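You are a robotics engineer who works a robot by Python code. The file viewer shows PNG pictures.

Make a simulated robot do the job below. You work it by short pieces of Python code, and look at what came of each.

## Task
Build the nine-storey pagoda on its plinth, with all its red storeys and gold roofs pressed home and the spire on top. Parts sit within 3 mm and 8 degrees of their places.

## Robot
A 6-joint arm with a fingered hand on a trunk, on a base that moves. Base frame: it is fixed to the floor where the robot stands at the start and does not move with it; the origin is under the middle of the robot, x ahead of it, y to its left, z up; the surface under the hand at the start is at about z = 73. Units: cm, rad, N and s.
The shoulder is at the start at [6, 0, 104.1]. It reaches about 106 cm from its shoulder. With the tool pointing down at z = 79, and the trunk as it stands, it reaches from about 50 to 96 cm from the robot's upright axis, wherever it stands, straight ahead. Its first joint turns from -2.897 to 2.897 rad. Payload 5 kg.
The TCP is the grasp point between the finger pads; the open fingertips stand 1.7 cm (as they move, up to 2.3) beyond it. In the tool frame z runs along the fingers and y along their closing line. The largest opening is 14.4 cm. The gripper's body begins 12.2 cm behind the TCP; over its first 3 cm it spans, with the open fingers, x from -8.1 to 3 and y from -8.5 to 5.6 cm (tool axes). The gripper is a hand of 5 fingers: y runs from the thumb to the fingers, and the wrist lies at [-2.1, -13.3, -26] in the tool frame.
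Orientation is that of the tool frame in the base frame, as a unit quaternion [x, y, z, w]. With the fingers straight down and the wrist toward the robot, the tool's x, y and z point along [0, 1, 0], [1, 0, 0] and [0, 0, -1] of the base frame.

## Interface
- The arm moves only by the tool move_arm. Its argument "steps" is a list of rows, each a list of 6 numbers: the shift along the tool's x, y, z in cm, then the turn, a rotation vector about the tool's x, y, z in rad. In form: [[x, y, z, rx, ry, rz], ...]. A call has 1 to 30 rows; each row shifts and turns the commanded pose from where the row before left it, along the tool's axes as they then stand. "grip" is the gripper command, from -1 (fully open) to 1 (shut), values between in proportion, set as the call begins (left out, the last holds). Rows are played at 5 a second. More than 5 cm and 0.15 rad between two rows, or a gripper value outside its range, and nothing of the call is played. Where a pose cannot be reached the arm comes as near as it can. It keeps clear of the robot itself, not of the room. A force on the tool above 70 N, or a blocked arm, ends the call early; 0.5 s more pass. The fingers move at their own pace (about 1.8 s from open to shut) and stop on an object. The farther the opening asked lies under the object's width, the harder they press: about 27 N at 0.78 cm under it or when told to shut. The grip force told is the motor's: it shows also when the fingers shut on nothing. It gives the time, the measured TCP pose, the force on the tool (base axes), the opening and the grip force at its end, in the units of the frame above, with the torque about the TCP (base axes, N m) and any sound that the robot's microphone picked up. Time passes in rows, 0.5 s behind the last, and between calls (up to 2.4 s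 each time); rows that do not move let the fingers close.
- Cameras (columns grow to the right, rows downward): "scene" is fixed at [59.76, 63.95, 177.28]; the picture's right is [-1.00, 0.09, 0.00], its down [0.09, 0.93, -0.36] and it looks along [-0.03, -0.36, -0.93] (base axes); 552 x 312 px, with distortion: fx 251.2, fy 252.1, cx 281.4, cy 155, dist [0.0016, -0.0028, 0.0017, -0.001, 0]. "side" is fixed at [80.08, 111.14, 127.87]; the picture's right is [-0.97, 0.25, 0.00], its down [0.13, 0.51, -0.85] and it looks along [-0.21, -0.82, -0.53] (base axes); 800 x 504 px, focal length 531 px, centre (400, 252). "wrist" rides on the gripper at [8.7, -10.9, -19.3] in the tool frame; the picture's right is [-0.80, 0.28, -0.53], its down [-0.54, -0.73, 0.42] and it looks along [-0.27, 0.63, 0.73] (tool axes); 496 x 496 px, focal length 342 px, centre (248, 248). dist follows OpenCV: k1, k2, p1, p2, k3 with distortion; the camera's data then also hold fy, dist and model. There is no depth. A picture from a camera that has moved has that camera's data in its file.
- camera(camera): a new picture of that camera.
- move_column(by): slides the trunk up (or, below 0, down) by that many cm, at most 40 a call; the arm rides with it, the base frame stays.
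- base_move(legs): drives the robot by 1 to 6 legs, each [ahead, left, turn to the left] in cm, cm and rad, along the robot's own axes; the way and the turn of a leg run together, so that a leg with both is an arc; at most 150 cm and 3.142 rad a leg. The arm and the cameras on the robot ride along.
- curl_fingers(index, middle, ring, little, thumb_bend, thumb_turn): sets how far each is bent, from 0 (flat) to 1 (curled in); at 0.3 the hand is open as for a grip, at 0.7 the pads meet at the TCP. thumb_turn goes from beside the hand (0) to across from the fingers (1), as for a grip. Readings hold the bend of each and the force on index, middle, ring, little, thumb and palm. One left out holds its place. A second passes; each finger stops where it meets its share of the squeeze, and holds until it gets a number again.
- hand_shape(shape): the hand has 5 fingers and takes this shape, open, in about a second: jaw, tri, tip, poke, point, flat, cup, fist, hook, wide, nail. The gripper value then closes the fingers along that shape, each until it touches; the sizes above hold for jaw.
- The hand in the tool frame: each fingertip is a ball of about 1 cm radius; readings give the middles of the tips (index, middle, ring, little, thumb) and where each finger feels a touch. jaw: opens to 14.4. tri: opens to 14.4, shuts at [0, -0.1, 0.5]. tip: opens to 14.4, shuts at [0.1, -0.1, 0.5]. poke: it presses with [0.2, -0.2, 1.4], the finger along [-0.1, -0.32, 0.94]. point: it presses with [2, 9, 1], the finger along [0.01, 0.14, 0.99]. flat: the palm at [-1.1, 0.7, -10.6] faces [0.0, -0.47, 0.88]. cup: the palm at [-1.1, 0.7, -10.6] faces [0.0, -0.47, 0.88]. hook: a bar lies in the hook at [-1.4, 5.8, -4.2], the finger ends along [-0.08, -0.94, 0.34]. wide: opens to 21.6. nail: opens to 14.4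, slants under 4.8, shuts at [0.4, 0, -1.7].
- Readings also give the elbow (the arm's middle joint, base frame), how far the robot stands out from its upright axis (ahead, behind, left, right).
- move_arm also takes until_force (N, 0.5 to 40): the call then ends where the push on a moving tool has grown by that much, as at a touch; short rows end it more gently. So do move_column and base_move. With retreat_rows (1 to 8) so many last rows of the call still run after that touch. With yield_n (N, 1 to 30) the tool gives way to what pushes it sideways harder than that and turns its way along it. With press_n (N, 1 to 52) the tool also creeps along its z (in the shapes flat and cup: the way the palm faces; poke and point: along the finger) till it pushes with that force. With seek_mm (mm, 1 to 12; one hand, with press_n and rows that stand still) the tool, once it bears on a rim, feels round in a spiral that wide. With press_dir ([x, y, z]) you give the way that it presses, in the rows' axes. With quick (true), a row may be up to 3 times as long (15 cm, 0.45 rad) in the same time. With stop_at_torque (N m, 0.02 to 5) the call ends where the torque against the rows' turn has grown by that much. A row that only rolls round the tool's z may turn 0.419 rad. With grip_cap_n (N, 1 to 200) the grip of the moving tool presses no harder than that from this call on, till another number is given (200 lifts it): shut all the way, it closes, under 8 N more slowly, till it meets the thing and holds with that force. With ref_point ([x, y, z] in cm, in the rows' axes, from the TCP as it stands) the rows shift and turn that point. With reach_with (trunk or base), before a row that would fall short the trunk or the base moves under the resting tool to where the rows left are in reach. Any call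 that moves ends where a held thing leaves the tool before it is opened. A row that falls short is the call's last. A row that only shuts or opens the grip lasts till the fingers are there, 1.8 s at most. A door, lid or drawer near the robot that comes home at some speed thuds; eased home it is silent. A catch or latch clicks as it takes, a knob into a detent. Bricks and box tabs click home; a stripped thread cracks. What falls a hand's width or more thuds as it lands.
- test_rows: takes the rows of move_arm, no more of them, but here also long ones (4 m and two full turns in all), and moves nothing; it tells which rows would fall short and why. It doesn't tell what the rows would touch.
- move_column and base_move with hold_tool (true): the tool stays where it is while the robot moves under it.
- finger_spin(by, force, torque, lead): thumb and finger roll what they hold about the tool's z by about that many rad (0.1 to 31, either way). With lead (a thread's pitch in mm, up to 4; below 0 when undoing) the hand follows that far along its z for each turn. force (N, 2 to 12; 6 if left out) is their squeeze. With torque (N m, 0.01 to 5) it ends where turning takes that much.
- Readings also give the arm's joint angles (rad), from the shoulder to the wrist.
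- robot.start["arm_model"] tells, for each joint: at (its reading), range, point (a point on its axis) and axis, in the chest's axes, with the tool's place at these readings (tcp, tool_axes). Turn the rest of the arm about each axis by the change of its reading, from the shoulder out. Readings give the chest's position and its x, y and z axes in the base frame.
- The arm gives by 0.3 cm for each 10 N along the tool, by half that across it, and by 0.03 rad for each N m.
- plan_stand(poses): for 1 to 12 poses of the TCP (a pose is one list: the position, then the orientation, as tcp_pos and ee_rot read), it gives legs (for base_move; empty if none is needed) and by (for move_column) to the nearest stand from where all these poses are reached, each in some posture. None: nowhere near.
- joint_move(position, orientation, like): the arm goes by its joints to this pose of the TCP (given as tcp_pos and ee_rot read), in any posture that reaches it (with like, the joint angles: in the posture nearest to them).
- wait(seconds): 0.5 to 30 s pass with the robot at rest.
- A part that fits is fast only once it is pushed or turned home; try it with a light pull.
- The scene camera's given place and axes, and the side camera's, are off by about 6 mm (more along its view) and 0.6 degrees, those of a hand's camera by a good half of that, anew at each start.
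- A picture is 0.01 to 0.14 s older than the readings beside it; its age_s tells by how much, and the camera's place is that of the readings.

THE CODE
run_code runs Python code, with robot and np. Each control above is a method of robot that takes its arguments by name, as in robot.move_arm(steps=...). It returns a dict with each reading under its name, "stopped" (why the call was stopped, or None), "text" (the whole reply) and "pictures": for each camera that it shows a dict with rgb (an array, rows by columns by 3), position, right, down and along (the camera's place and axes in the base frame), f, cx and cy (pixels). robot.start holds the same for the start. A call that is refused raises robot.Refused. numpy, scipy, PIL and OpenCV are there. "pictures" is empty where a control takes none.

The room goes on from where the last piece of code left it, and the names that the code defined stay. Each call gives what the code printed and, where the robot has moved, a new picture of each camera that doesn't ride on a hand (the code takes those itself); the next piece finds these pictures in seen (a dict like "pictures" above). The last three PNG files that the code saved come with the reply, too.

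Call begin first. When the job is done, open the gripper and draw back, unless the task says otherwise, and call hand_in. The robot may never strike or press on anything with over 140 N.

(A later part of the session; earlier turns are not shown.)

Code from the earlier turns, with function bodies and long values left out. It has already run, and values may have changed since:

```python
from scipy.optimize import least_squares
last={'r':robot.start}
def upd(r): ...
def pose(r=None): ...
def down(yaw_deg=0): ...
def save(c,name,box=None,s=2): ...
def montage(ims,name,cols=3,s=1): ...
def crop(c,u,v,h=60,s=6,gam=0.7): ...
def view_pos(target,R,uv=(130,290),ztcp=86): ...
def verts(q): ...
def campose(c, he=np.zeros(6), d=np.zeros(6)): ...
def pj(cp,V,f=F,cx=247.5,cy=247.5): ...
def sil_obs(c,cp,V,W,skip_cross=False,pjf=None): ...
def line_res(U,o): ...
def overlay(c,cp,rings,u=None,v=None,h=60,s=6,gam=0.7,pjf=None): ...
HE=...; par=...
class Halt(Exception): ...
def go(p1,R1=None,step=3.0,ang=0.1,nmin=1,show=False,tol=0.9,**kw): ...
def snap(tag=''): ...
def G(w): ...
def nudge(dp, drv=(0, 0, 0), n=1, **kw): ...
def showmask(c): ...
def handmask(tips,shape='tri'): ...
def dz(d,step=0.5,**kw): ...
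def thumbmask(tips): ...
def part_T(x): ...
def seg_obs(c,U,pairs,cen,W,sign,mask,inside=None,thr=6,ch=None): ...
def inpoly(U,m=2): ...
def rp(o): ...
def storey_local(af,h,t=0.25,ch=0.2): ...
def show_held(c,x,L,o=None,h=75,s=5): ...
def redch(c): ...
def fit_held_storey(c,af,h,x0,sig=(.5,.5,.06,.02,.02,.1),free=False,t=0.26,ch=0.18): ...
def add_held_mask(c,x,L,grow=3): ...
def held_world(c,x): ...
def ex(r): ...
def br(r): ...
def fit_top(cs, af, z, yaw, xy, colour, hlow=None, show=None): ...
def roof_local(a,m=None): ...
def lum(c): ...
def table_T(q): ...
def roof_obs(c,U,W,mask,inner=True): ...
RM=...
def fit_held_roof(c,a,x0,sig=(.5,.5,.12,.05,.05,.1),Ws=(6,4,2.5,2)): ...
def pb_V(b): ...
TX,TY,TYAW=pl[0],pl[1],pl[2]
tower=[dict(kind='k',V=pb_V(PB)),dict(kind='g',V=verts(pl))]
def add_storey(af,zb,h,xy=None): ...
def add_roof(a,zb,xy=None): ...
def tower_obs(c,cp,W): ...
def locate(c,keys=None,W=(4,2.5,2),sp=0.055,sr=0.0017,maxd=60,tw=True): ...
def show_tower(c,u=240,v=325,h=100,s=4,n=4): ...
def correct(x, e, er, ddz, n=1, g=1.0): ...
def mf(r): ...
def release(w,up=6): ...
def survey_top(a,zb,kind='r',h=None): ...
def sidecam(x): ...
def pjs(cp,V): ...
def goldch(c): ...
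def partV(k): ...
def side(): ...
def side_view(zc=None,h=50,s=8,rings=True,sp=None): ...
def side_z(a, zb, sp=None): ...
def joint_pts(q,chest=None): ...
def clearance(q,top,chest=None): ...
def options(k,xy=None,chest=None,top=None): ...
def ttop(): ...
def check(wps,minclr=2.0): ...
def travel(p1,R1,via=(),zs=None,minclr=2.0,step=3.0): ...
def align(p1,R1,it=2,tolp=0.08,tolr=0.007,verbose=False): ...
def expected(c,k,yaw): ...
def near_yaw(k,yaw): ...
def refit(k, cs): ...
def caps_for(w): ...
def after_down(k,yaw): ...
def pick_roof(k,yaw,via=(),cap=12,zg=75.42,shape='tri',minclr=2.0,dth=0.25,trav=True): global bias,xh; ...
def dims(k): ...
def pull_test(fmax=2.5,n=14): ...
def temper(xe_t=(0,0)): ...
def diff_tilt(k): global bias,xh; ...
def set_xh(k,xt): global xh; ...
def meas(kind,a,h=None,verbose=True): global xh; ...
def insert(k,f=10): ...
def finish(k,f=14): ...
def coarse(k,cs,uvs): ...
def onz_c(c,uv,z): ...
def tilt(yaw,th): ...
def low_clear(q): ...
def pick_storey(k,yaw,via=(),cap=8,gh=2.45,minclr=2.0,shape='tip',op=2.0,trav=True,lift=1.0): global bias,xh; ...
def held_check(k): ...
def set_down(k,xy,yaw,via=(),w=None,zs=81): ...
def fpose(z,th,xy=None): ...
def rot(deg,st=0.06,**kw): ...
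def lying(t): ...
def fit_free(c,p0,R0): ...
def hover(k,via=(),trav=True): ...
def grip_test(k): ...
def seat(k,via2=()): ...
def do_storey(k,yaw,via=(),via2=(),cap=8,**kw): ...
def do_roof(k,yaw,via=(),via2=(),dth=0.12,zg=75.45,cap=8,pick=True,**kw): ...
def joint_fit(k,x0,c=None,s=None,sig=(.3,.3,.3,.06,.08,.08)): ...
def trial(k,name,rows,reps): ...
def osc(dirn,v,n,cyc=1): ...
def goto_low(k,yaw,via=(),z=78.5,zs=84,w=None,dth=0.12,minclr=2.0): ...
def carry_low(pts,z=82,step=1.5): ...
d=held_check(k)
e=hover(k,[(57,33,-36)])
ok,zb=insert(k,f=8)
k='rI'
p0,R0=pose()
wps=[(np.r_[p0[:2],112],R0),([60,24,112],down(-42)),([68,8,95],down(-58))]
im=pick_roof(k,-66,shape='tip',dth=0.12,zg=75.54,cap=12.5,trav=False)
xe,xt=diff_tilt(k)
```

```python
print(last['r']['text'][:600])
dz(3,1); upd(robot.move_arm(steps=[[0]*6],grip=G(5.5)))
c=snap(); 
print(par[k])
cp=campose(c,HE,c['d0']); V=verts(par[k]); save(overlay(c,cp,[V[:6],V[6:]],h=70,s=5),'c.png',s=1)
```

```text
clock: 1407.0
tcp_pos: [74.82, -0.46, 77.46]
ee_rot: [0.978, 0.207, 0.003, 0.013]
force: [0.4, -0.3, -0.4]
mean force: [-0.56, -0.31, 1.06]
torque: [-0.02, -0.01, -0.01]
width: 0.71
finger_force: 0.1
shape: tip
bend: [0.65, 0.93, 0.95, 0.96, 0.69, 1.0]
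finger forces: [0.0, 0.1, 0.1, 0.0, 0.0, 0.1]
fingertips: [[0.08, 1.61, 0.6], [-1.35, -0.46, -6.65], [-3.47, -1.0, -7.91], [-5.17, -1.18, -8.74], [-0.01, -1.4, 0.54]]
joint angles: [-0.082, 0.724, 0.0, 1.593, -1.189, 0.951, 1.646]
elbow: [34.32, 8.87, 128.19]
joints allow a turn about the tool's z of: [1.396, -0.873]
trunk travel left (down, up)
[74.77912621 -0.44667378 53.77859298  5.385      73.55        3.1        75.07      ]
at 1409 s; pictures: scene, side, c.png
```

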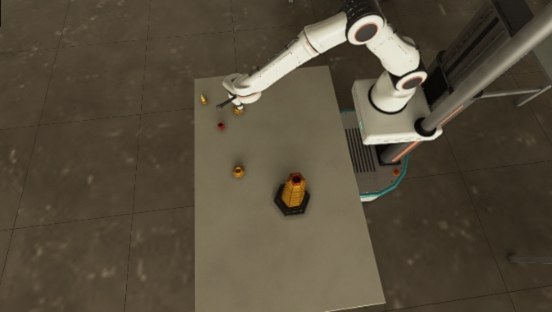

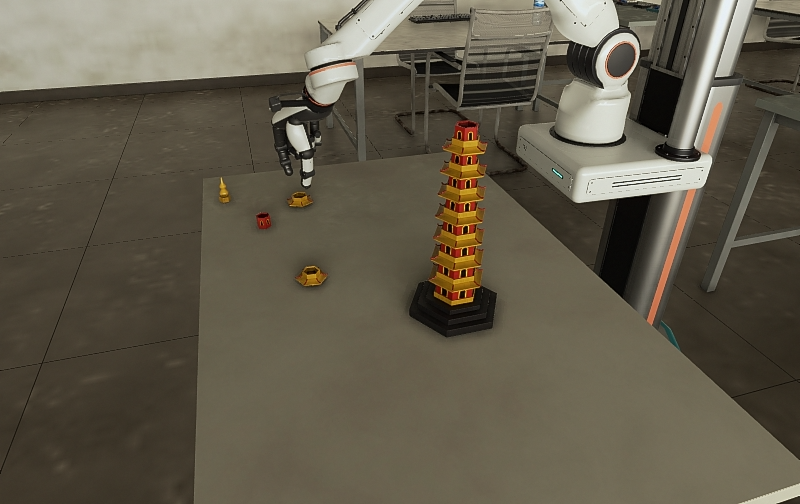

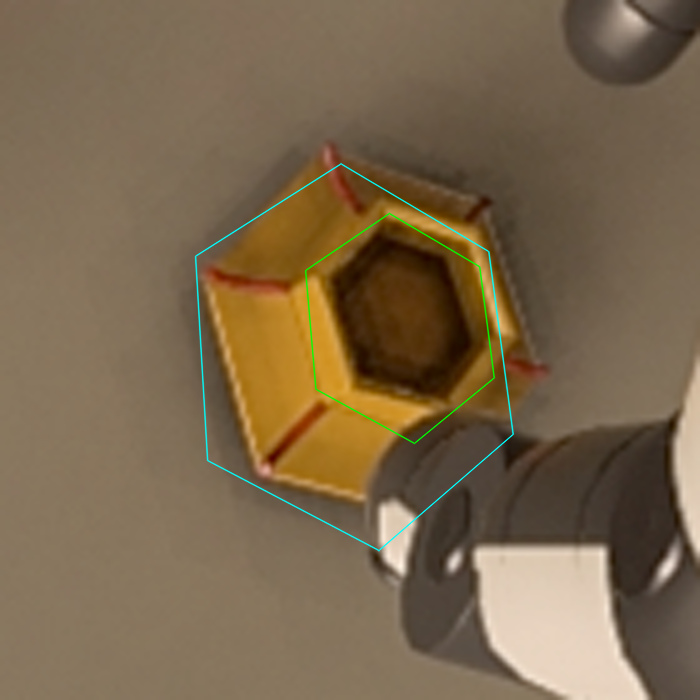

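```python
c1=c
p=view_pos([par[k][0],par[k][1],74],down(-66),(190,300),84); check([(p,down(-66))]); go(p,down(-66)); c2=snap()
def coarse(k,cs,dxy=1.0,dy=30):
    q0=par[k].copy(); best=None
    cps=[campose(c,HE,c['d0']) for c in cs]
    for dx_ in np.arange(-dxy,dxy+.01,0.5):
      for dy_ in np.arange(-dxy,dxy+.01,0.5):
        for yw in np.arange(-dy,dy,10):
            q=q0.copy(); q[:3]+=[dx_,dy_,yw]
            n=sum(len(sil_obs(c,cp,verts(q),3,skip_cross=k[0]=='r')) for c,cp in zip(cs,cps))
            if best is None or n>best[0]: best=(n,q)
    print('coarse',best[0],best[1][:3].round(2)); par[k]=best[1]
coarse(k,[c2])
im=refit(k,[c2,c1]); im=refit(k,[c2,c1]); save(im,'c.png',s=1)
print(options(k,top=ttop())); print(RM)
```

```text
coarse 47 [74.78 -0.95 63.78]
refit rI [74.78 -0.95 63.78] -> [74.72 -0.75 66.72] mad 0.2 96
refit rI [74.72 -0.75 66.72] -> [74.72 -0.75 66.72] mad 0.2 96
['yaw -53 (rel -47) e0.0 m0.89 j5 0.71 clr (27.9, 10)', 'yaw 7 (rel 13) e0.0 m0.80 j5 0.25 clr (31.5, 9)', 'yaw 67 (rel 73) e0.0 m0.75 j5 1.22 clr (39.4, 0)']
[ 2.3819591   0.53914794  0.51583822 -0.40485291  1.89555712  0.02511385  2.11867955  0.09199563  2.04456148]
at 1411 s; pictures: scene, side, c.png
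```

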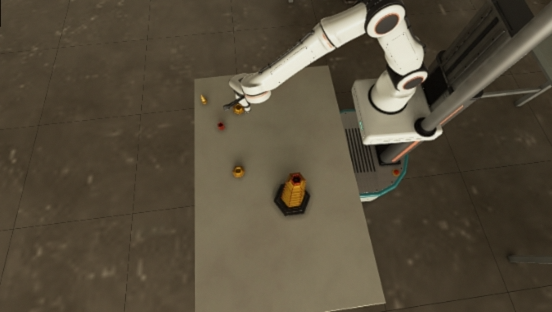

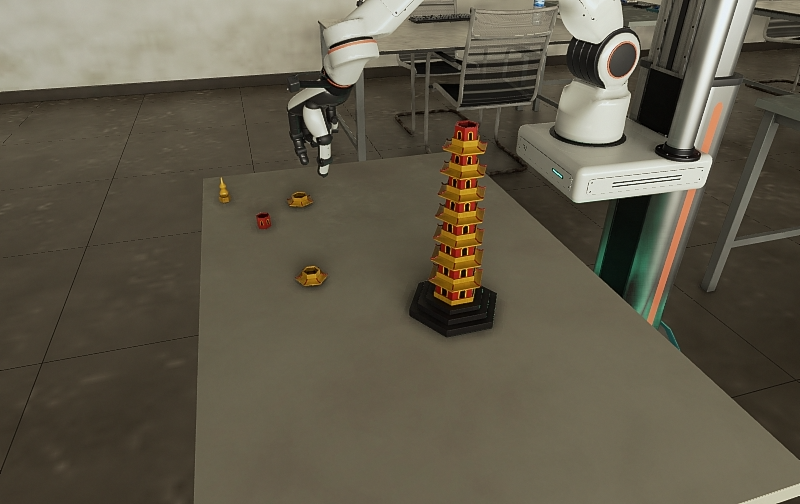

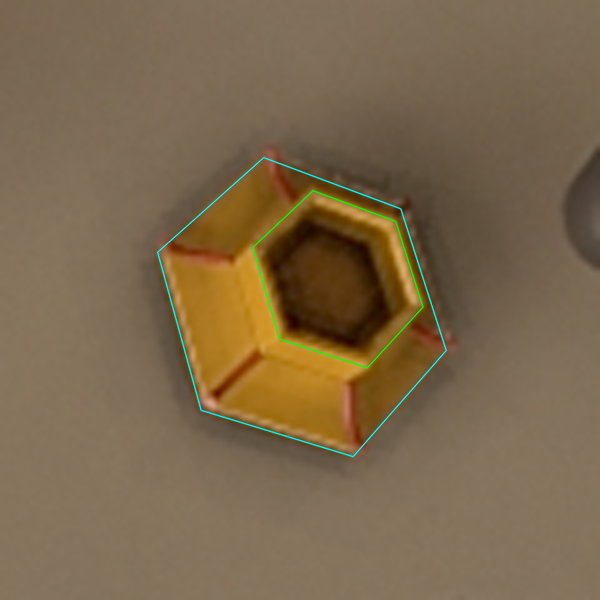

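```python
goto_low(k,-53,zs=82)
im=pick_roof(k,-53,shape='tip',dth=0.12,zg=75.42,cap=12.5,trav=False); save(im,'c.png',s=1)
xe,xt=diff_tilt(k); print(xe.round(3),xt.round(3),last['r']['finger_force'])
print(last['r']['fingertips'])
```

```text
{'q': array([-0.05,  0.65,  0.  ,  1.7 , -1.21,  0.75,  1.57]), 'marg': np.float64(0.86), 'sing': np.float64(0.75), 'err': np.float64(0.0), 'clr': (24.7, 10)}
  aligned 1 [-0.04 -0.08 -0.04] [0. 6. 3.]
  aligned 2 [ 0.07 -0.04 -0.03] [ 1. -0.  2.]
bias [ 0.015  0.038  0.001  0.001 -0.001  0.008]
grip p=[74.8  -0.67 75.5 ] F=[-0.34, 0.18, 0.57] T=[-0.02, 0.01, 0.01] w=2.57 ff=[12.0, 0.0, 0.0, 0.1, 11.6, 0.0]  touch: [[0.15, 1.43, 0.61], -, -, -, [-0.07, -1.7, 0.48]]
lift p=[74.67 -0.74 76.25] F=[0.17, 0.05, -0.17] T=[-0.01, 0.0, 0.02] w=2.57 ff=[11.7, 0.0, 0.0, 0.0, 11.4, 0.0]  touch: [[0.08, 1.53, 0.54], -, -, -, [-0.01, -1.77, 0.48]]
exp [ 0.03   0.013  2.432  0.026  0.001 -0.002] fit [-0.035 -0.236  2.444  0.03  -0.009 -0.018] mad 0.32 93
free [-0.063 -0.237  2.479  0.055 -0.027 -0.01 ]
before-exp [ 0.005 -0.006 -0.01   0.034 -0.018  0.016] after-before [-0.067 -0.218  0.026 -0.013 -0.004 -0.02 ] true est [-0.037 -0.205  2.459  0.013 -0.003 -0.022]
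[ 0.03   0.013  2.432  0.026  0.001 -0.002] [-0.037 -0.205  2.459  0.013 -0.003 -0.022] 12.3
[[0.08, 2.23, 0.58], [-1.22, -0.31, -8.28], [-3.56, -0.58, -9.32], [-5.2, -0.83, -10.03], [0.01, -2.52, 0.36]]
at 1423 s; pictures: scene, side, c.png
```

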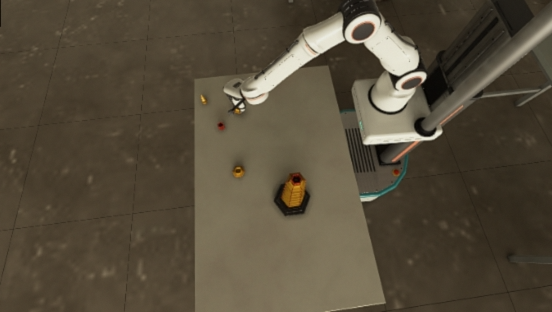

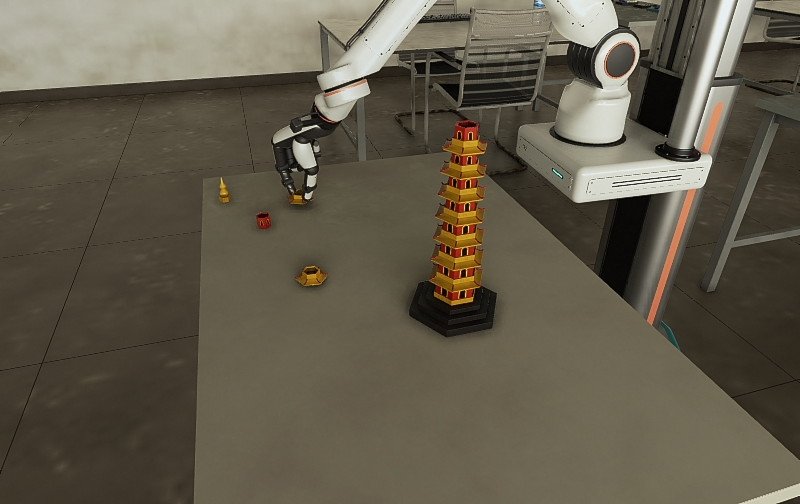

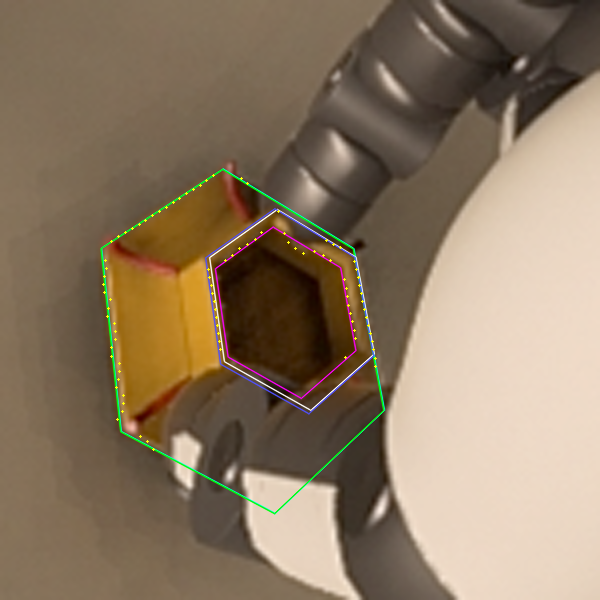

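```python
xt[3:5]=(xt[3:5]+xe[3:5])/2; set_xh(k,xt)
upd(robot.wait(seconds=4)); d=held_check(k)
upd(robot.move_arm(steps=[[1.3,0,0,0,0,0],[-1.3,0,0,0,0,0],[0,1.3,0,0,0,0],[0,-1.3,0,0,0,0],[0,0,-0.8,0,0,0],[0,0,0.8,0,0,0]]*2+[[0]*6]*4)); d=held_check(k)
if abs(d[5])>0.04 or np.linalg.norm(d[:2])>0.12 or abs(d[2])>0.06: raise Halt('creep')
grip_test(k)
carry_low([(65,16,-50)],z=79.5)
d=held_check(k)
```

```text
xh [-0.035 -0.218  2.461  0.019 -0.002 -0.023]
  moved [-0.004  0.007  0.006  0.001 -0.002  0.002] mad 0.34 2.57 ff=[11.6, 0.0, 0.1, 0.0, 11.5, 0.0]  touch: [[0.07, 1.5, 0.62], -, -, -, [-0.12, -1.75, 0.53]] [0.08, 2.23, 0.58] [0.01, -2.52, 0.36]
  moved [ 0.002 -0.003  0.004  0.    -0.002  0.001] mad 0.32 2.57 ff=[11.6, 0.0, 0.0, 0.0, 11.5, 0.0]  touch: [[0.17, 1.53, 0.59], -, -, -, [0.05, -1.72, 0.41]] [0.08, 2.23, 0.58] [0.01, -2.52, 0.36]
  moved [-0.01   0.017  0.009  0.001 -0.001  0.007] mad 0.33 2.57 ff=[11.6, 0.1, 0.0, 0.0, 11.5, 0.1]  touch: [[0.12, 1.49, 0.61], -, -, -, [0.0, -1.7, 0.44]] [0.08, 2.23, 0.58] [0.01, -2.52, 0.36]
{'q': array([-0.37,  0.48,  0.  ,  1.93, -1.21,  0.88,  1.76]), 'marg': np.float64(0.63), 'sing': np.float64(0.74), 'err': np.float64(0.0), 'clr': (10.4, 9)}
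  moved [-0.034  0.049  0.018  0.002  0.001  0.004] mad 0.38 2.51 ff=[11.7, 0.1, 0.0, 0.0, 11.6, 0.0]  touch: [[0.09, 1.46, 0.63], -, -, -, [0.05, -1.74, 0.49]] [0.08, 2.23, 0.58] [0.01, -2.52, 0.36]
at 1436 s; pictures: scene, side
```

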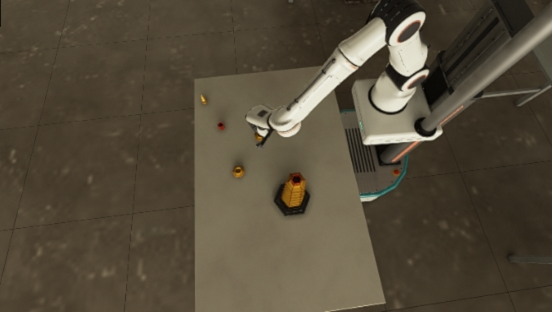

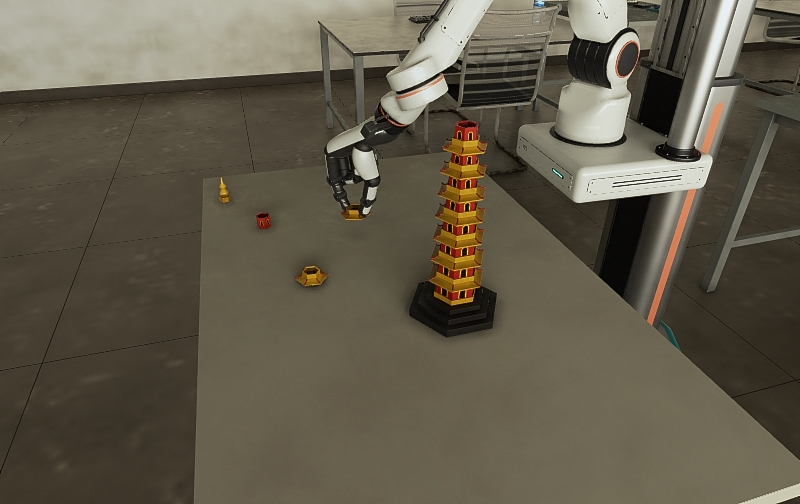

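```python
e=hover(k,[(57,33,-36)]); print(e)
```

```text
inhand [-0.025 -0.201  2.459  0.019 -0.004 -0.016] mad 0.23 part [ 53.26  44.88 108.24] err [ 0.14 -0.  ] [ 4. -2. 15.] d [ 0.03 -0.07  0.01] n [79, 23, 4, 5, 5, 17]
inhand [-0.023 -0.207  2.458  0.019 -0.005 -0.024] mad 0.27 part [ 53.42  44.86 106.2 ] err [-0.02  0.01] [ -0.   5. -10.] d [ 0.04 -0.05 -0.02] n [75, 25, 4, 5, 6, 8, 7, 13]
inhand [-0.023 -0.203  2.459  0.019 -0.005 -0.02 ] mad 0.26 part [ 53.48  44.86 104.81] err [-0.08  0.01] [-1.  5.  2.] d [-0.07 -0.02 -0.02] n [82, 26, 4, 5, 6, 7, 8, 7]
inhand [-0.021 -0.203  2.458  0.019 -0.005 -0.02 ] mad 0.26 part [ 53.43  44.87 104.8 ] err [-0.03  0.01] [-1. -4.  0.] d [-0.02 -0.05 -0.  ] n [81, 26, 4, 4, 7, 7, 5]
0.046170109777125726
at 1453 s; pictures: scene, side, a.png
```

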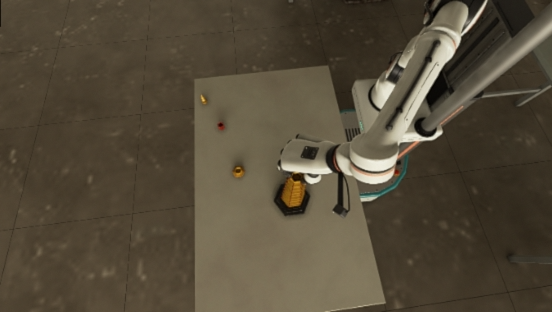

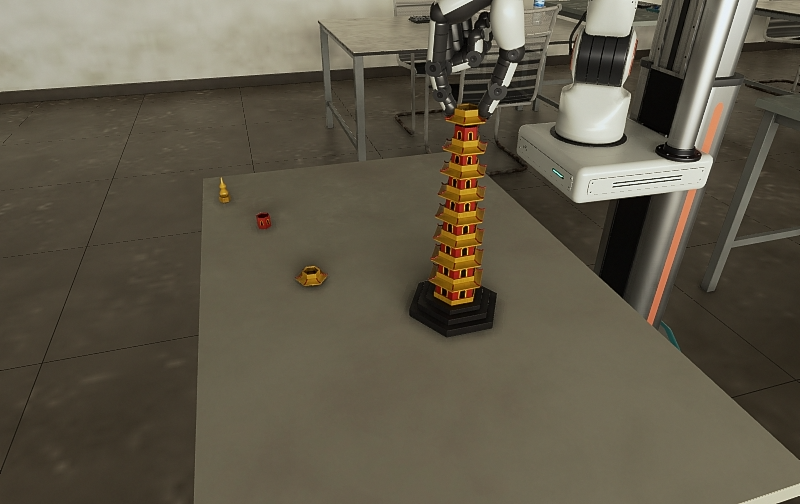

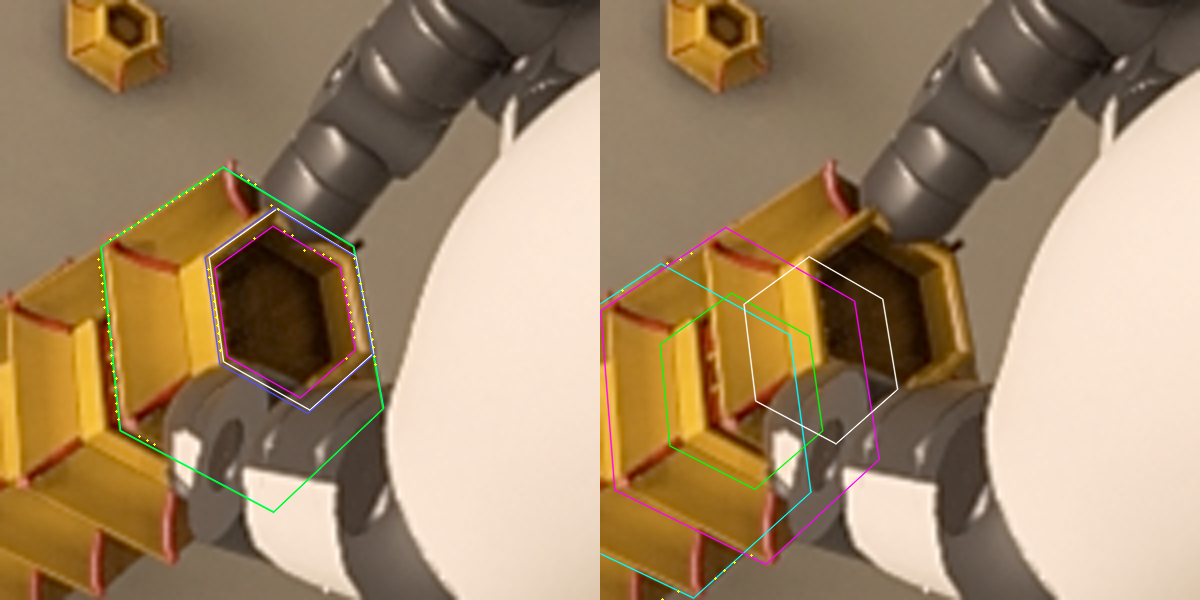

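```python
ok,zb=insert(k,f=8)
if ok: finish(k,f=11)
else: save(side_view(zc=ttop()),'b.png',s=1)
```

```text
touch p=[ 53.59  44.9  106.76] F=[-0.8, -0.4, -0.3] T=[0.0, 0.0, 0.01] w=2.5 ff=[12.4, 0.0, 0.1, 0.0, 11.6, 0.0] STOP:stopped in row 14: the force on the tool changed by as much  touch: [[0.21, 1.58, 0.67], -, -, -, [0.01, -1.67, 0.52]] | heard: snap
  base z ~ 104.28 rim 104.41
press p=[ 53.56  44.88 106.72] F=[0.02, -0.12, 6.89] T=[-0.05, -0.05, 0.02] w=2.59 ff=[15.4, 0.0, 0.0, 0.0, 15.4, 0.0]  touch: [[0.1, 1.76, 0.89], -, -, -, [-0.11, -1.89, 0.75]]
  base z ~ 104.24 want 103.98 snap True
press2 p=[ 53.57  44.91 106.71] F=[0.11, 0.1, 10.32] T=[-0.03, -0.01, -0.03] w=2.58 ff=[16.7, 0.0, 0.0, 0.0, 17.1, 0.1]  touch: [[0.28, 1.82, 1.03], -, -, -, [-0.23, -2.03, 0.85]]
pull [(0.01, 6.8), (0.02, 3.4), (0.04, -0.3), (-0.13, -2.1), (0.0, -4.8)] HELD
rel p=[ 53.59  44.97 106.71] F=[-0.06, 0.05, -0.93] T=[0.0, 0.01, -0.01] w=4.73 ff=[0.1, 0.1, 0.1, 0.0, 0.0, 0.0]  
side: dx -0.14 zb 103.93 n 19
d [-0.01 -0.05 -0.02] top 106.01
at 1468 s; pictures: scene, side, b.png
```

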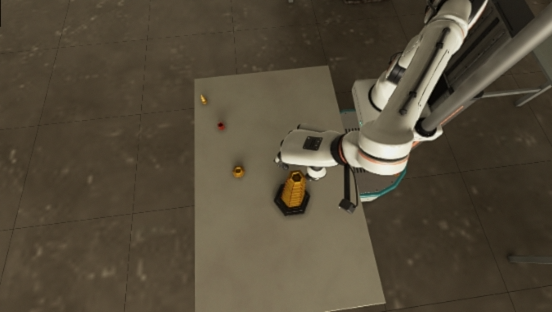

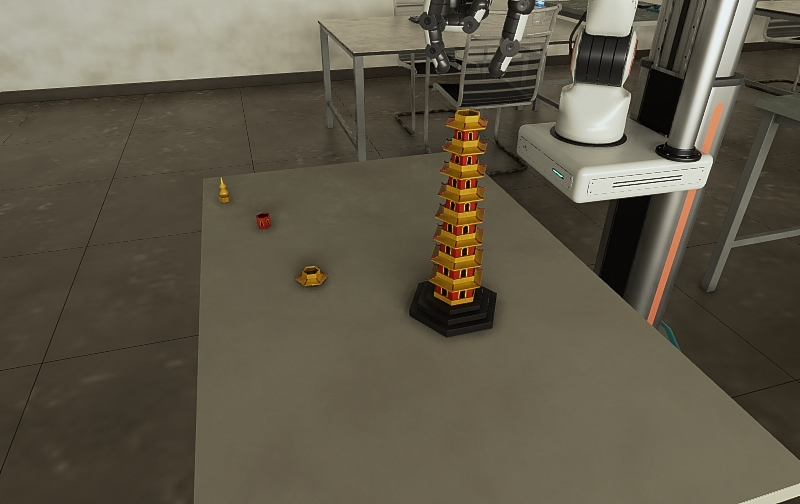

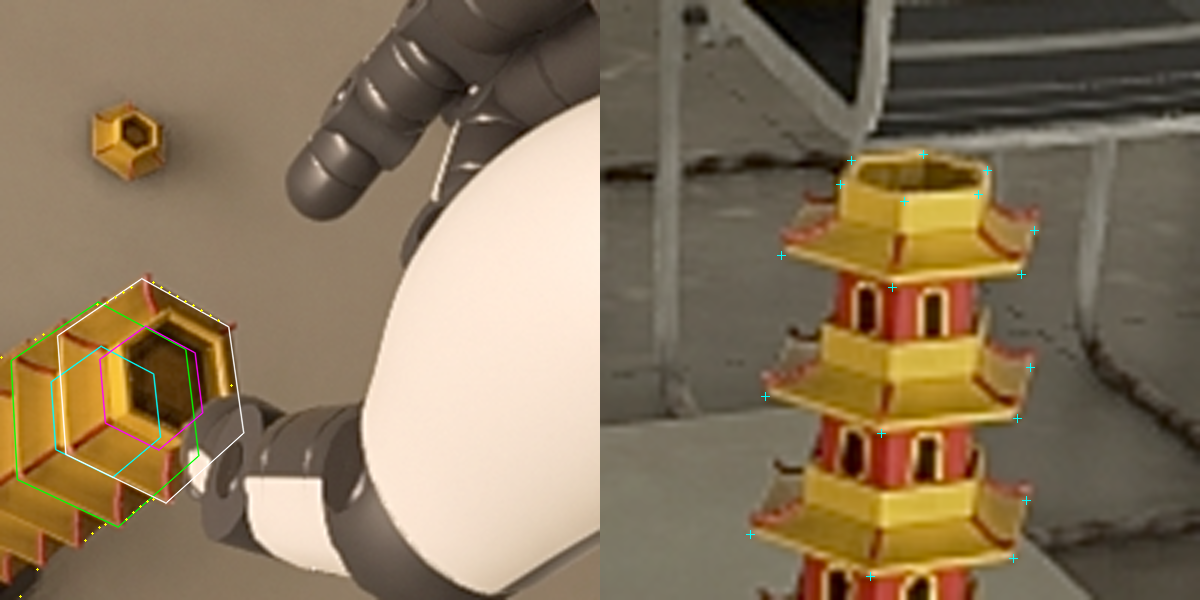

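```python
for t in tower: print(t if not isinstance(t,dict) else {a:(b if np.ndim(b)<2 else b.shape) for a,b in t.items()})
```

```text
{'kind': 'k', 'V': (12, 3)}
{'kind': 'g', 'V': (12, 3)}
{'kind': 'r', 'V': (12, 3), 'top': 79.39, 'af': 5.78}
{'kind': 'g', 'V': (12, 3), 'zb': np.float64(78.96063386325008), 'af': 5.8, 'roof': True}
{'kind': 'r', 'V': (12, 3), 'top': 83.21563386325008, 'af': 5.38}
{'kind': 'g', 'V': (12, 3), 'zb': np.float64(82.79620439571178), 'af': 5.4, 'roof': True}
{'kind': 'r', 'V': (12, 3), 'top': 86.97620439571179, 'af': 4.98}
{'kind': 'g', 'V': (12, 3), 'zb': np.float64(86.55622431522649), 'af': 5.0, 'roof': True}
{'kind': 'r', 'V': (12, 3), 'top': 90.66122431522649, 'af': 4.58}
{'kind': 'g', 'V': (12, 3), 'zb': np.float64(90.18897885250455), 'af': 4.6, 'roof': True}
{'kind': 'r', 'V': (12, 3), 'top': 94.17897885250454, 'af': 4.18}
{'kind': 'g', 'V': (12, 3), 'zb': np.float64(93.79117905359479), 'af': 4.2, 'roof': True}
{'kind': 'r', 'V': (12, 3), 'top': 97.70617905359478, 'af': 3.7800000000000002}
{'kind': 'g', 'V': (12, 3), 'zb': np.float64(97.25875209444361), 'af': 3.8, 'roof': True}
{'kind': 'r', 'V': (12, 3), 'top': 101.0987520944436, 'af': 3.38}
{'kind': 'g', 'V': (12, 3), 'zb': np.float64(100.64256017434299), 'af': 3.4, 'roof': True}
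{'kind': 'r', 'V': (12, 3), 'top': 104.40756017434299, 'af': 2.98}
{'kind': 'g', 'V': (12, 3), 'zb': np.float64(103.9628746765368), 'af': 3.0, 'roof': True}
at 1468 s; pictures: none, as the robot has not moved
```

```python
TV=[]
def tower_views(specs,zt=None):
    out=[]
    for yw,uv,z in specs:
        p=view_pos([TX,TY,zt or ttop()-1],down(yw),uv,z); p0,R0=pose()
        zz=max(z,p0[2]); wps=[(np.r_[p0[:2],zz],R0),(np.r_[p[:2],zz],down(yw)),(p,down(yw))]
        try: s=check(wps,3)
        except Halt as e: print('skip',yw,uv,z,str(e)[:150]); continue
        for pp,R in wps: go(pp,R)
        c=snap('tv'); locate(c); out.append(c); print(yw,p.round(1),(c['d']-c['d0'])[:3].round(2),s['clr'])
    return out
TV=tower_views([(-27,(170,260),113),(-60,(170,260),113),(5,(170,260),113),(-27,(150,130),112.5),(-45,(120,380),113)])
montage([show_tower(c,h=75,s=4) for c in TV],'a.png',3)
```

```text
-27 [ 45.6  42.6 113. ] [-0.07 -0.05 -0.05] (5.0, 0)
-60 [ 45.7  47.2 113. ] [-0.06  0.01 -0.04] (5.3, 0)
5 [ 48.   38.9 113. ] [-0.06 -0.01 -0.08] (5.1, 0)
-27 [ 31.1  40.3 112.5] [ 0.02 -0.02 -0.02] (5.3, 0)
-45 [ 53.8  38.3 113. ] [-0.05  0.01 -0.04] (5.2, 3)
at 1483 s; pictures: scene, side, a.png
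```

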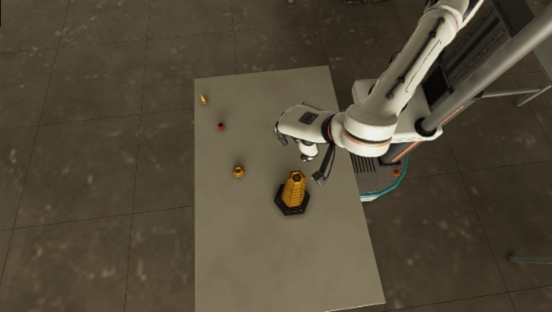

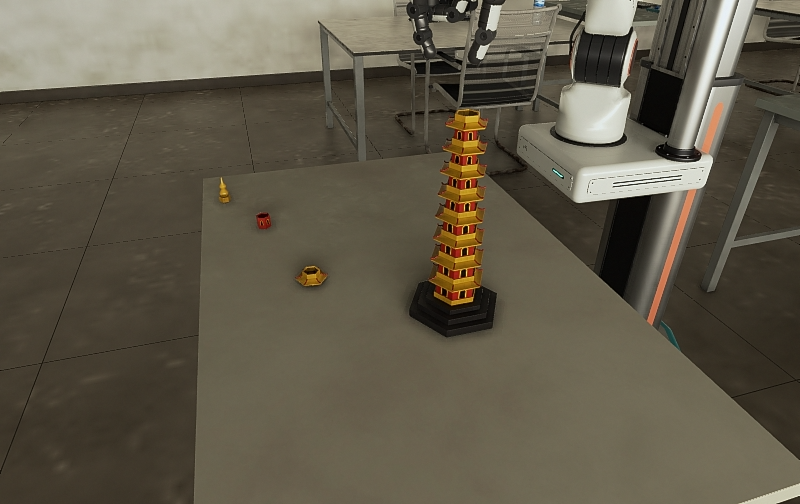

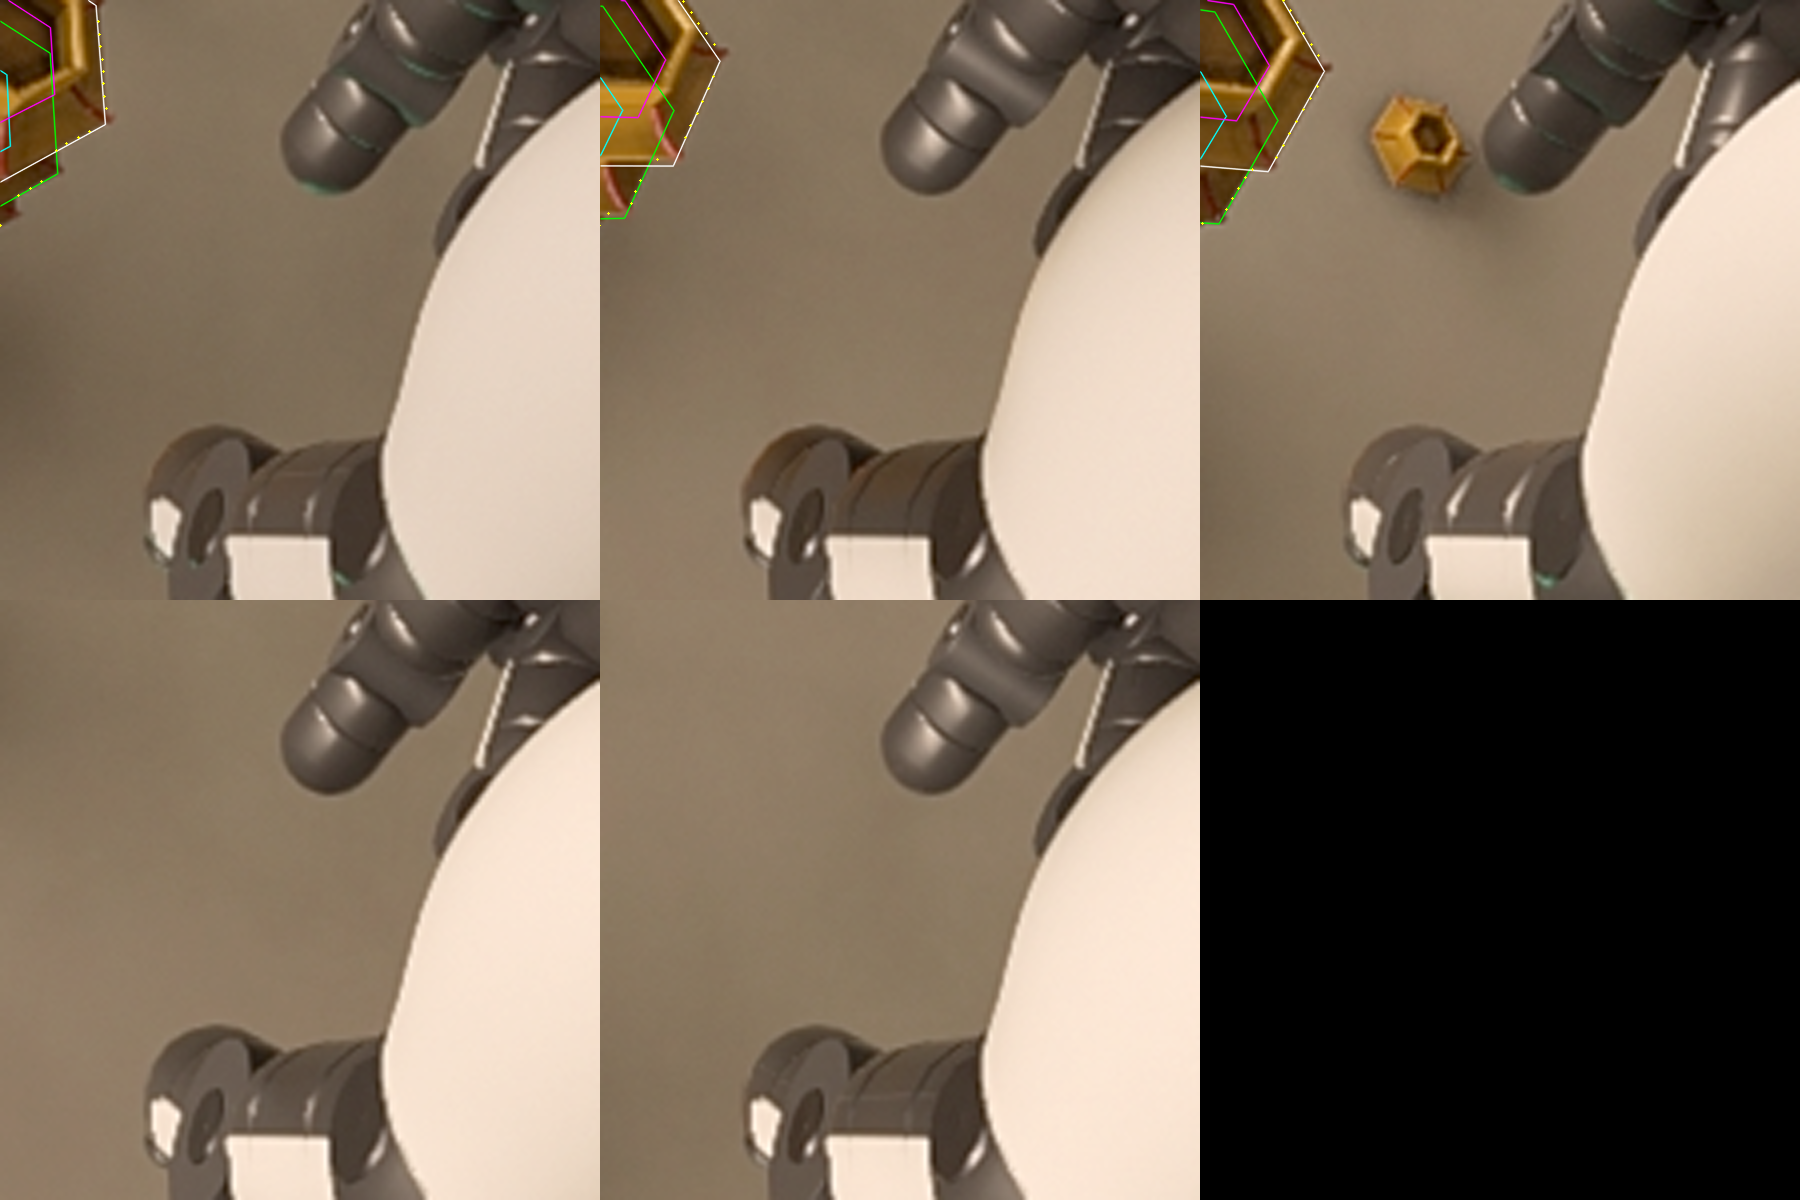

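```python
def tv_show(c,h=70,s=4):
    cp=campose(c,HE,c['d']); t=tower[-1]
    return overlay(c,cp,[t['V'][:6],t['V'][6:]],h=h,s=s)
montage([tv_show(c) for c in TV],'a.png',3)
def fit_levels(cs,js):
    for j in js:
        t=tower[j]; V0=t['V'].copy(); dd=np.zeros(3)
        for W in (4,3,2):
            t['V']=V0+dd; ob=[]
            for c in cs:
                cp=campose(c,HE,c['d']); o=[o for V,o,_ in tower_obs(c,cp,W)[0] if V is t['V']]
                if o: ob.append((cp,o[0]))
            if not ob: break
            s=least_squares(lambda d:np.concatenate([line_res(pj(cp,V0+d),o) for cp,o in ob]),dd,loss='cauchy',f_scale=0.5); dd=s.x
        t['V']=V0
        if ob: print(j,t['kind'],t.get('zb'),dd.round(2),'sd',(np.sqrt(np.diag(np.linalg.pinv(s.jac.T@s.jac)))*0.4).round(2),len(s.fun),np.median(abs(s.fun)).round(2))
fit_levels(TV,range(3,len(tower),2))
```

```text
3 g 78.96063386325008 [-0.05  0.05  0.  ] sd [0.02 0.01 0.08] 108 0.31
5 g 82.79620439571178 [ 0.25 -0.06 -0.83] sd [0.05 0.07 0.22] 25 0.27
7 g 86.55622431522649 [-0.03  0.05  0.01] sd [0.07 0.04 0.15] 15 0.25
9 g 90.18897885250455 [ 0.    0.01 -0.05] sd [0.06 0.04 0.14] 13 0.18
11 g 93.79117905359479 [-0.01  0.   -0.02] sd [0.03 0.02 0.07] 23 0.21
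13 g 97.25875209444361 [ 0.01 -0.    0.02] sd [0.02 0.02 0.05] 31 0.19
15 g 100.64256017434299 [ 0.01 -0.    0.07] sd [0.02 0.02 0.05] 38 0.31
17 g 103.9628746765368 [ 0.01 -0.01  0.05] sd [0.01 0.01 0.02] 153 0.2
at 1483 s; pictures: a.png
```

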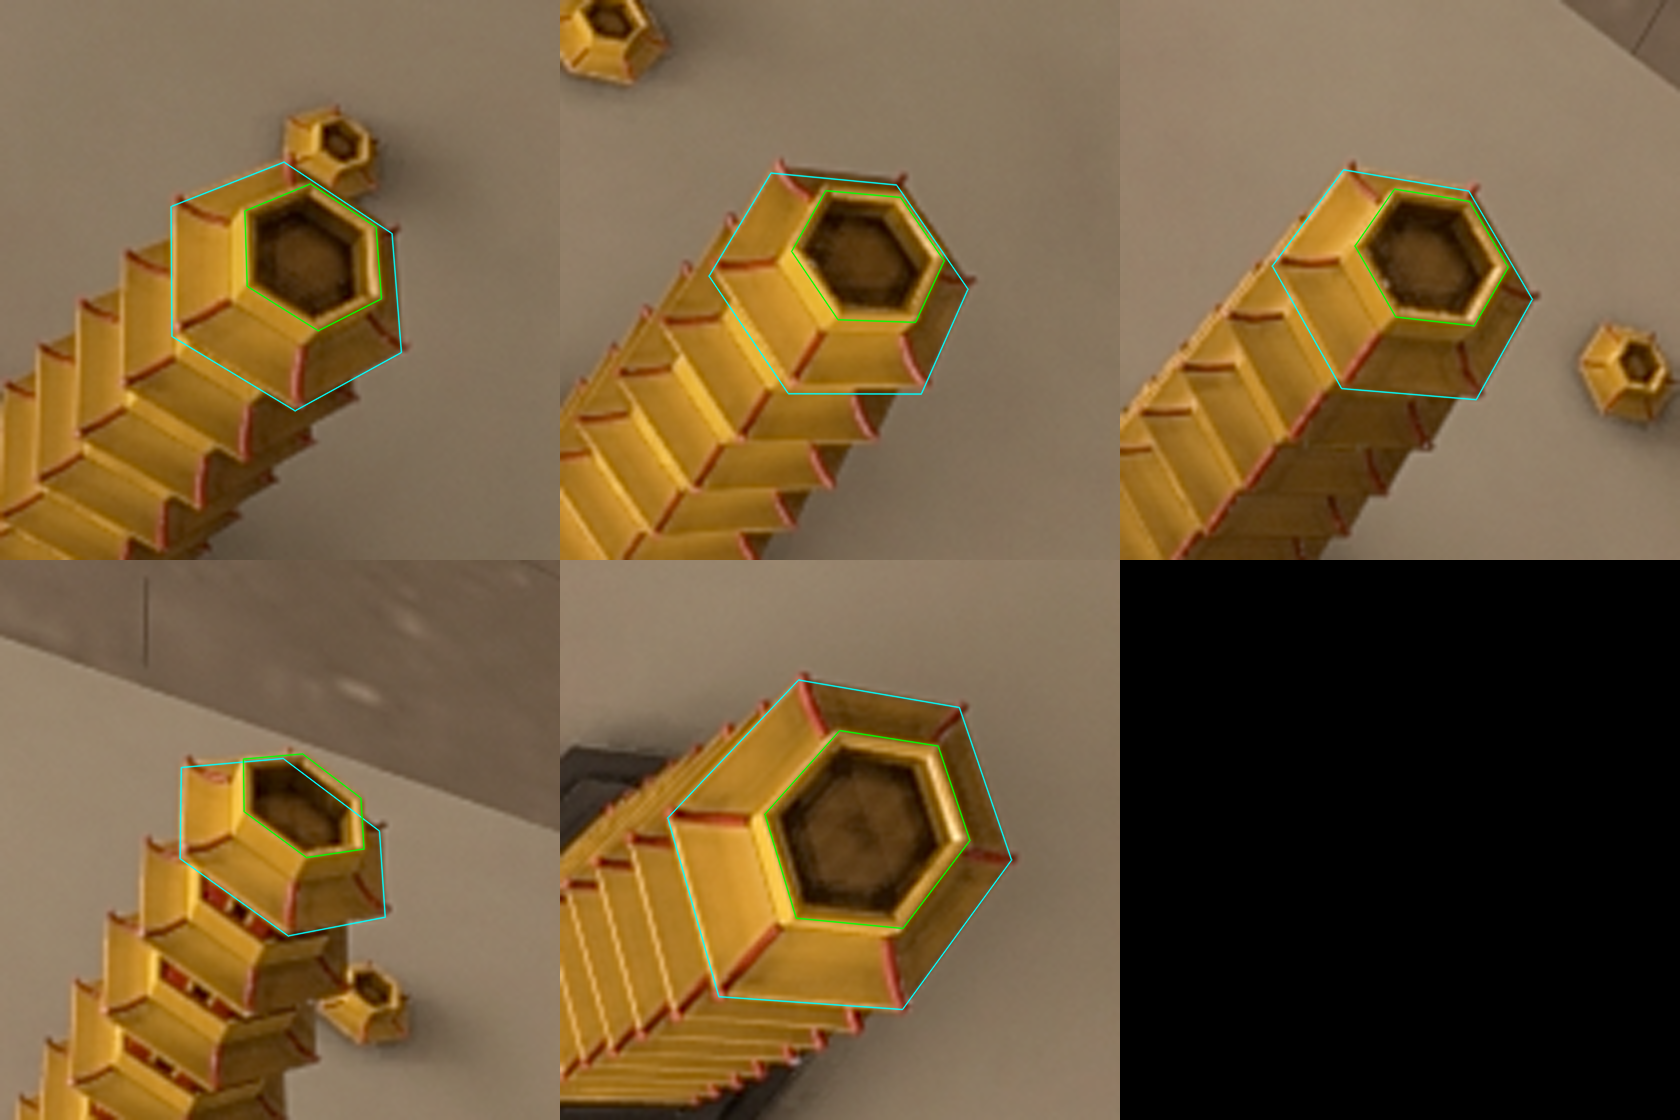

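```python
for j,dv in ((15,0.06),(16,0.06),(17,0.08)):
    tower[j]['V']=tower[j]['V']+[0,0,dv]
    for key in ('zb','top'):
        if key in tower[j]: tower[j][key]+=dv
print(ttop())
p0,R0=pose()
wps=[([62,22,113],down(-45)),([72,5,95],down(-55))]; print(check(wps))
for p,R in wps: go(p,R)
SV=[]
sp=np.array([91.6,-6.5,75])
for yw,uv,z in [(-50,(170,260),84),(-80,(170,260),84),(-25,(170,260),84),(-55,(150,120),80),(-30,(150,120),80),(-85,(150,120),80)]:
    p=view_pos(sp,down(yw),uv,z); p0,R0=pose()
    zz=max(z,p0[2],84); wps=[(np.r_[p0[:2],zz],R0),(np.r_[p[:2],zz],down(yw)),(p,down(yw))]
    try: s=check(wps,3)
    except Halt as e: print('skip',yw,uv,z,p.round(1),str(e)[:150]); continue
    for pp,R in wps: go(pp,R)
    c=snap('sv'); locate(c); SV.append(c); print(yw,p.round(1),(c['d']-c['d0'])[:3].round(2),s)
```

```text
106.0928746765368
{'q': array([-0.15,  0.37,  0.  ,  1.66, -1.03,  1.09,  1.21]), 'marg': np.float64(0.89), 'sing': np.float64(1.09), 'err': np.float64(0.0), 'clr': (5.5, 3)}
-50 [83.3 -5.  84. ] [-0.01  0.07 -0.01] {'q': array([ 0.04,  0.77,  0.  ,  1.31, -0.95,  0.84,  1.08]), 'marg': np.float64(0.92), 'sing': np.float64(0.84), 'err': np.float64(0.0), 'clr': (26.2, 10)}
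-80 [85.1 -1.  84. ] [-0.02  0.02  0.  ] {'q': array([-0.07,  1.04,  0.  ,  0.84, -1.12,  1.5 ,  1.24]), 'marg': np.float64(0.8), 'sing': np.float64(0.83), 'err': np.float64(0.0), 'clr': (27.7, 11)}
-25 [83.4 -8.6 84. ] [0. 0. 0.] {'q': array([ 0.18,  0.72,  0.  ,  1.4 , -0.5 ,  0.48,  0.43]), 'marg': np.float64(0.8), 'sing': np.float64(0.48), 'err': np.float64(0.0), 'clr': (27.7, 11)}
-55 [70.5 -1.3 80. ] [ 0.02  0.1  -0.02] {'q': array([-0.03,  0.54,  0.  ,  1.82, -1.19,  0.74,  1.59]), 'marg': np.float64(0.74), 'sing': np.float64(0.48), 'err': np.float64(0.0), 'clr': (28.0, 10)}
-30 [ 70.3 -10.7  80. ] [0. 0. 0.] {'q': array([ 0.25,  0.5 ,  0.  ,  1.9 , -1.01,  0.23,  1.1 ]), 'marg': np.float64(0.67), 'sing': np.float64(0.23), 'err': np.float64(0.0), 'clr': (28.4, 10)}
-85 [75.9  8.5 80. ] [-0.08  0.07 -0.03] {'q': array([-0.23,  0.86,  0.  ,  1.27, -1.1 ,  1.43,  1.62]), 'marg': np.float64(0.67), 'sing': np.float64(0.23), 'err': np.float64(0.0), 'clr': (19.0, 10)}
at 1507 s; pictures: scene, side
```

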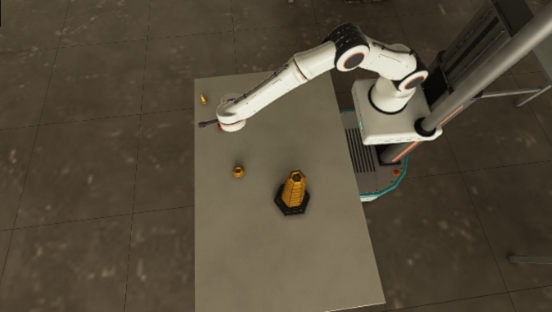

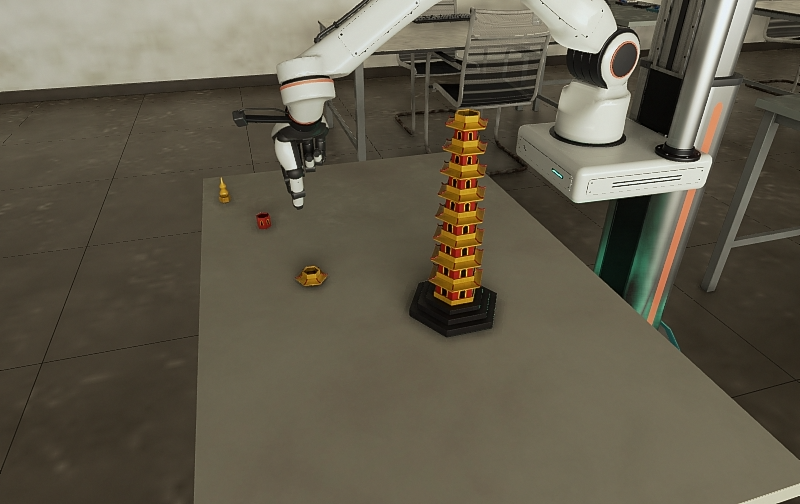

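```python
ims=[]
for c in SV:
    cp=campose(c,HE,c['d']); u,v=pj(cp,np.array([[91.6,-6.5,75.5]]))[0]; ims.append(crop(c,u,v,h=40,s=7)); print(round(u),round(v))
montage(ims,'a.png',3)
```

```text
169 263
169 258
168 261
149 114
149 117
148 119
at 1507 s; pictures: a.png
```

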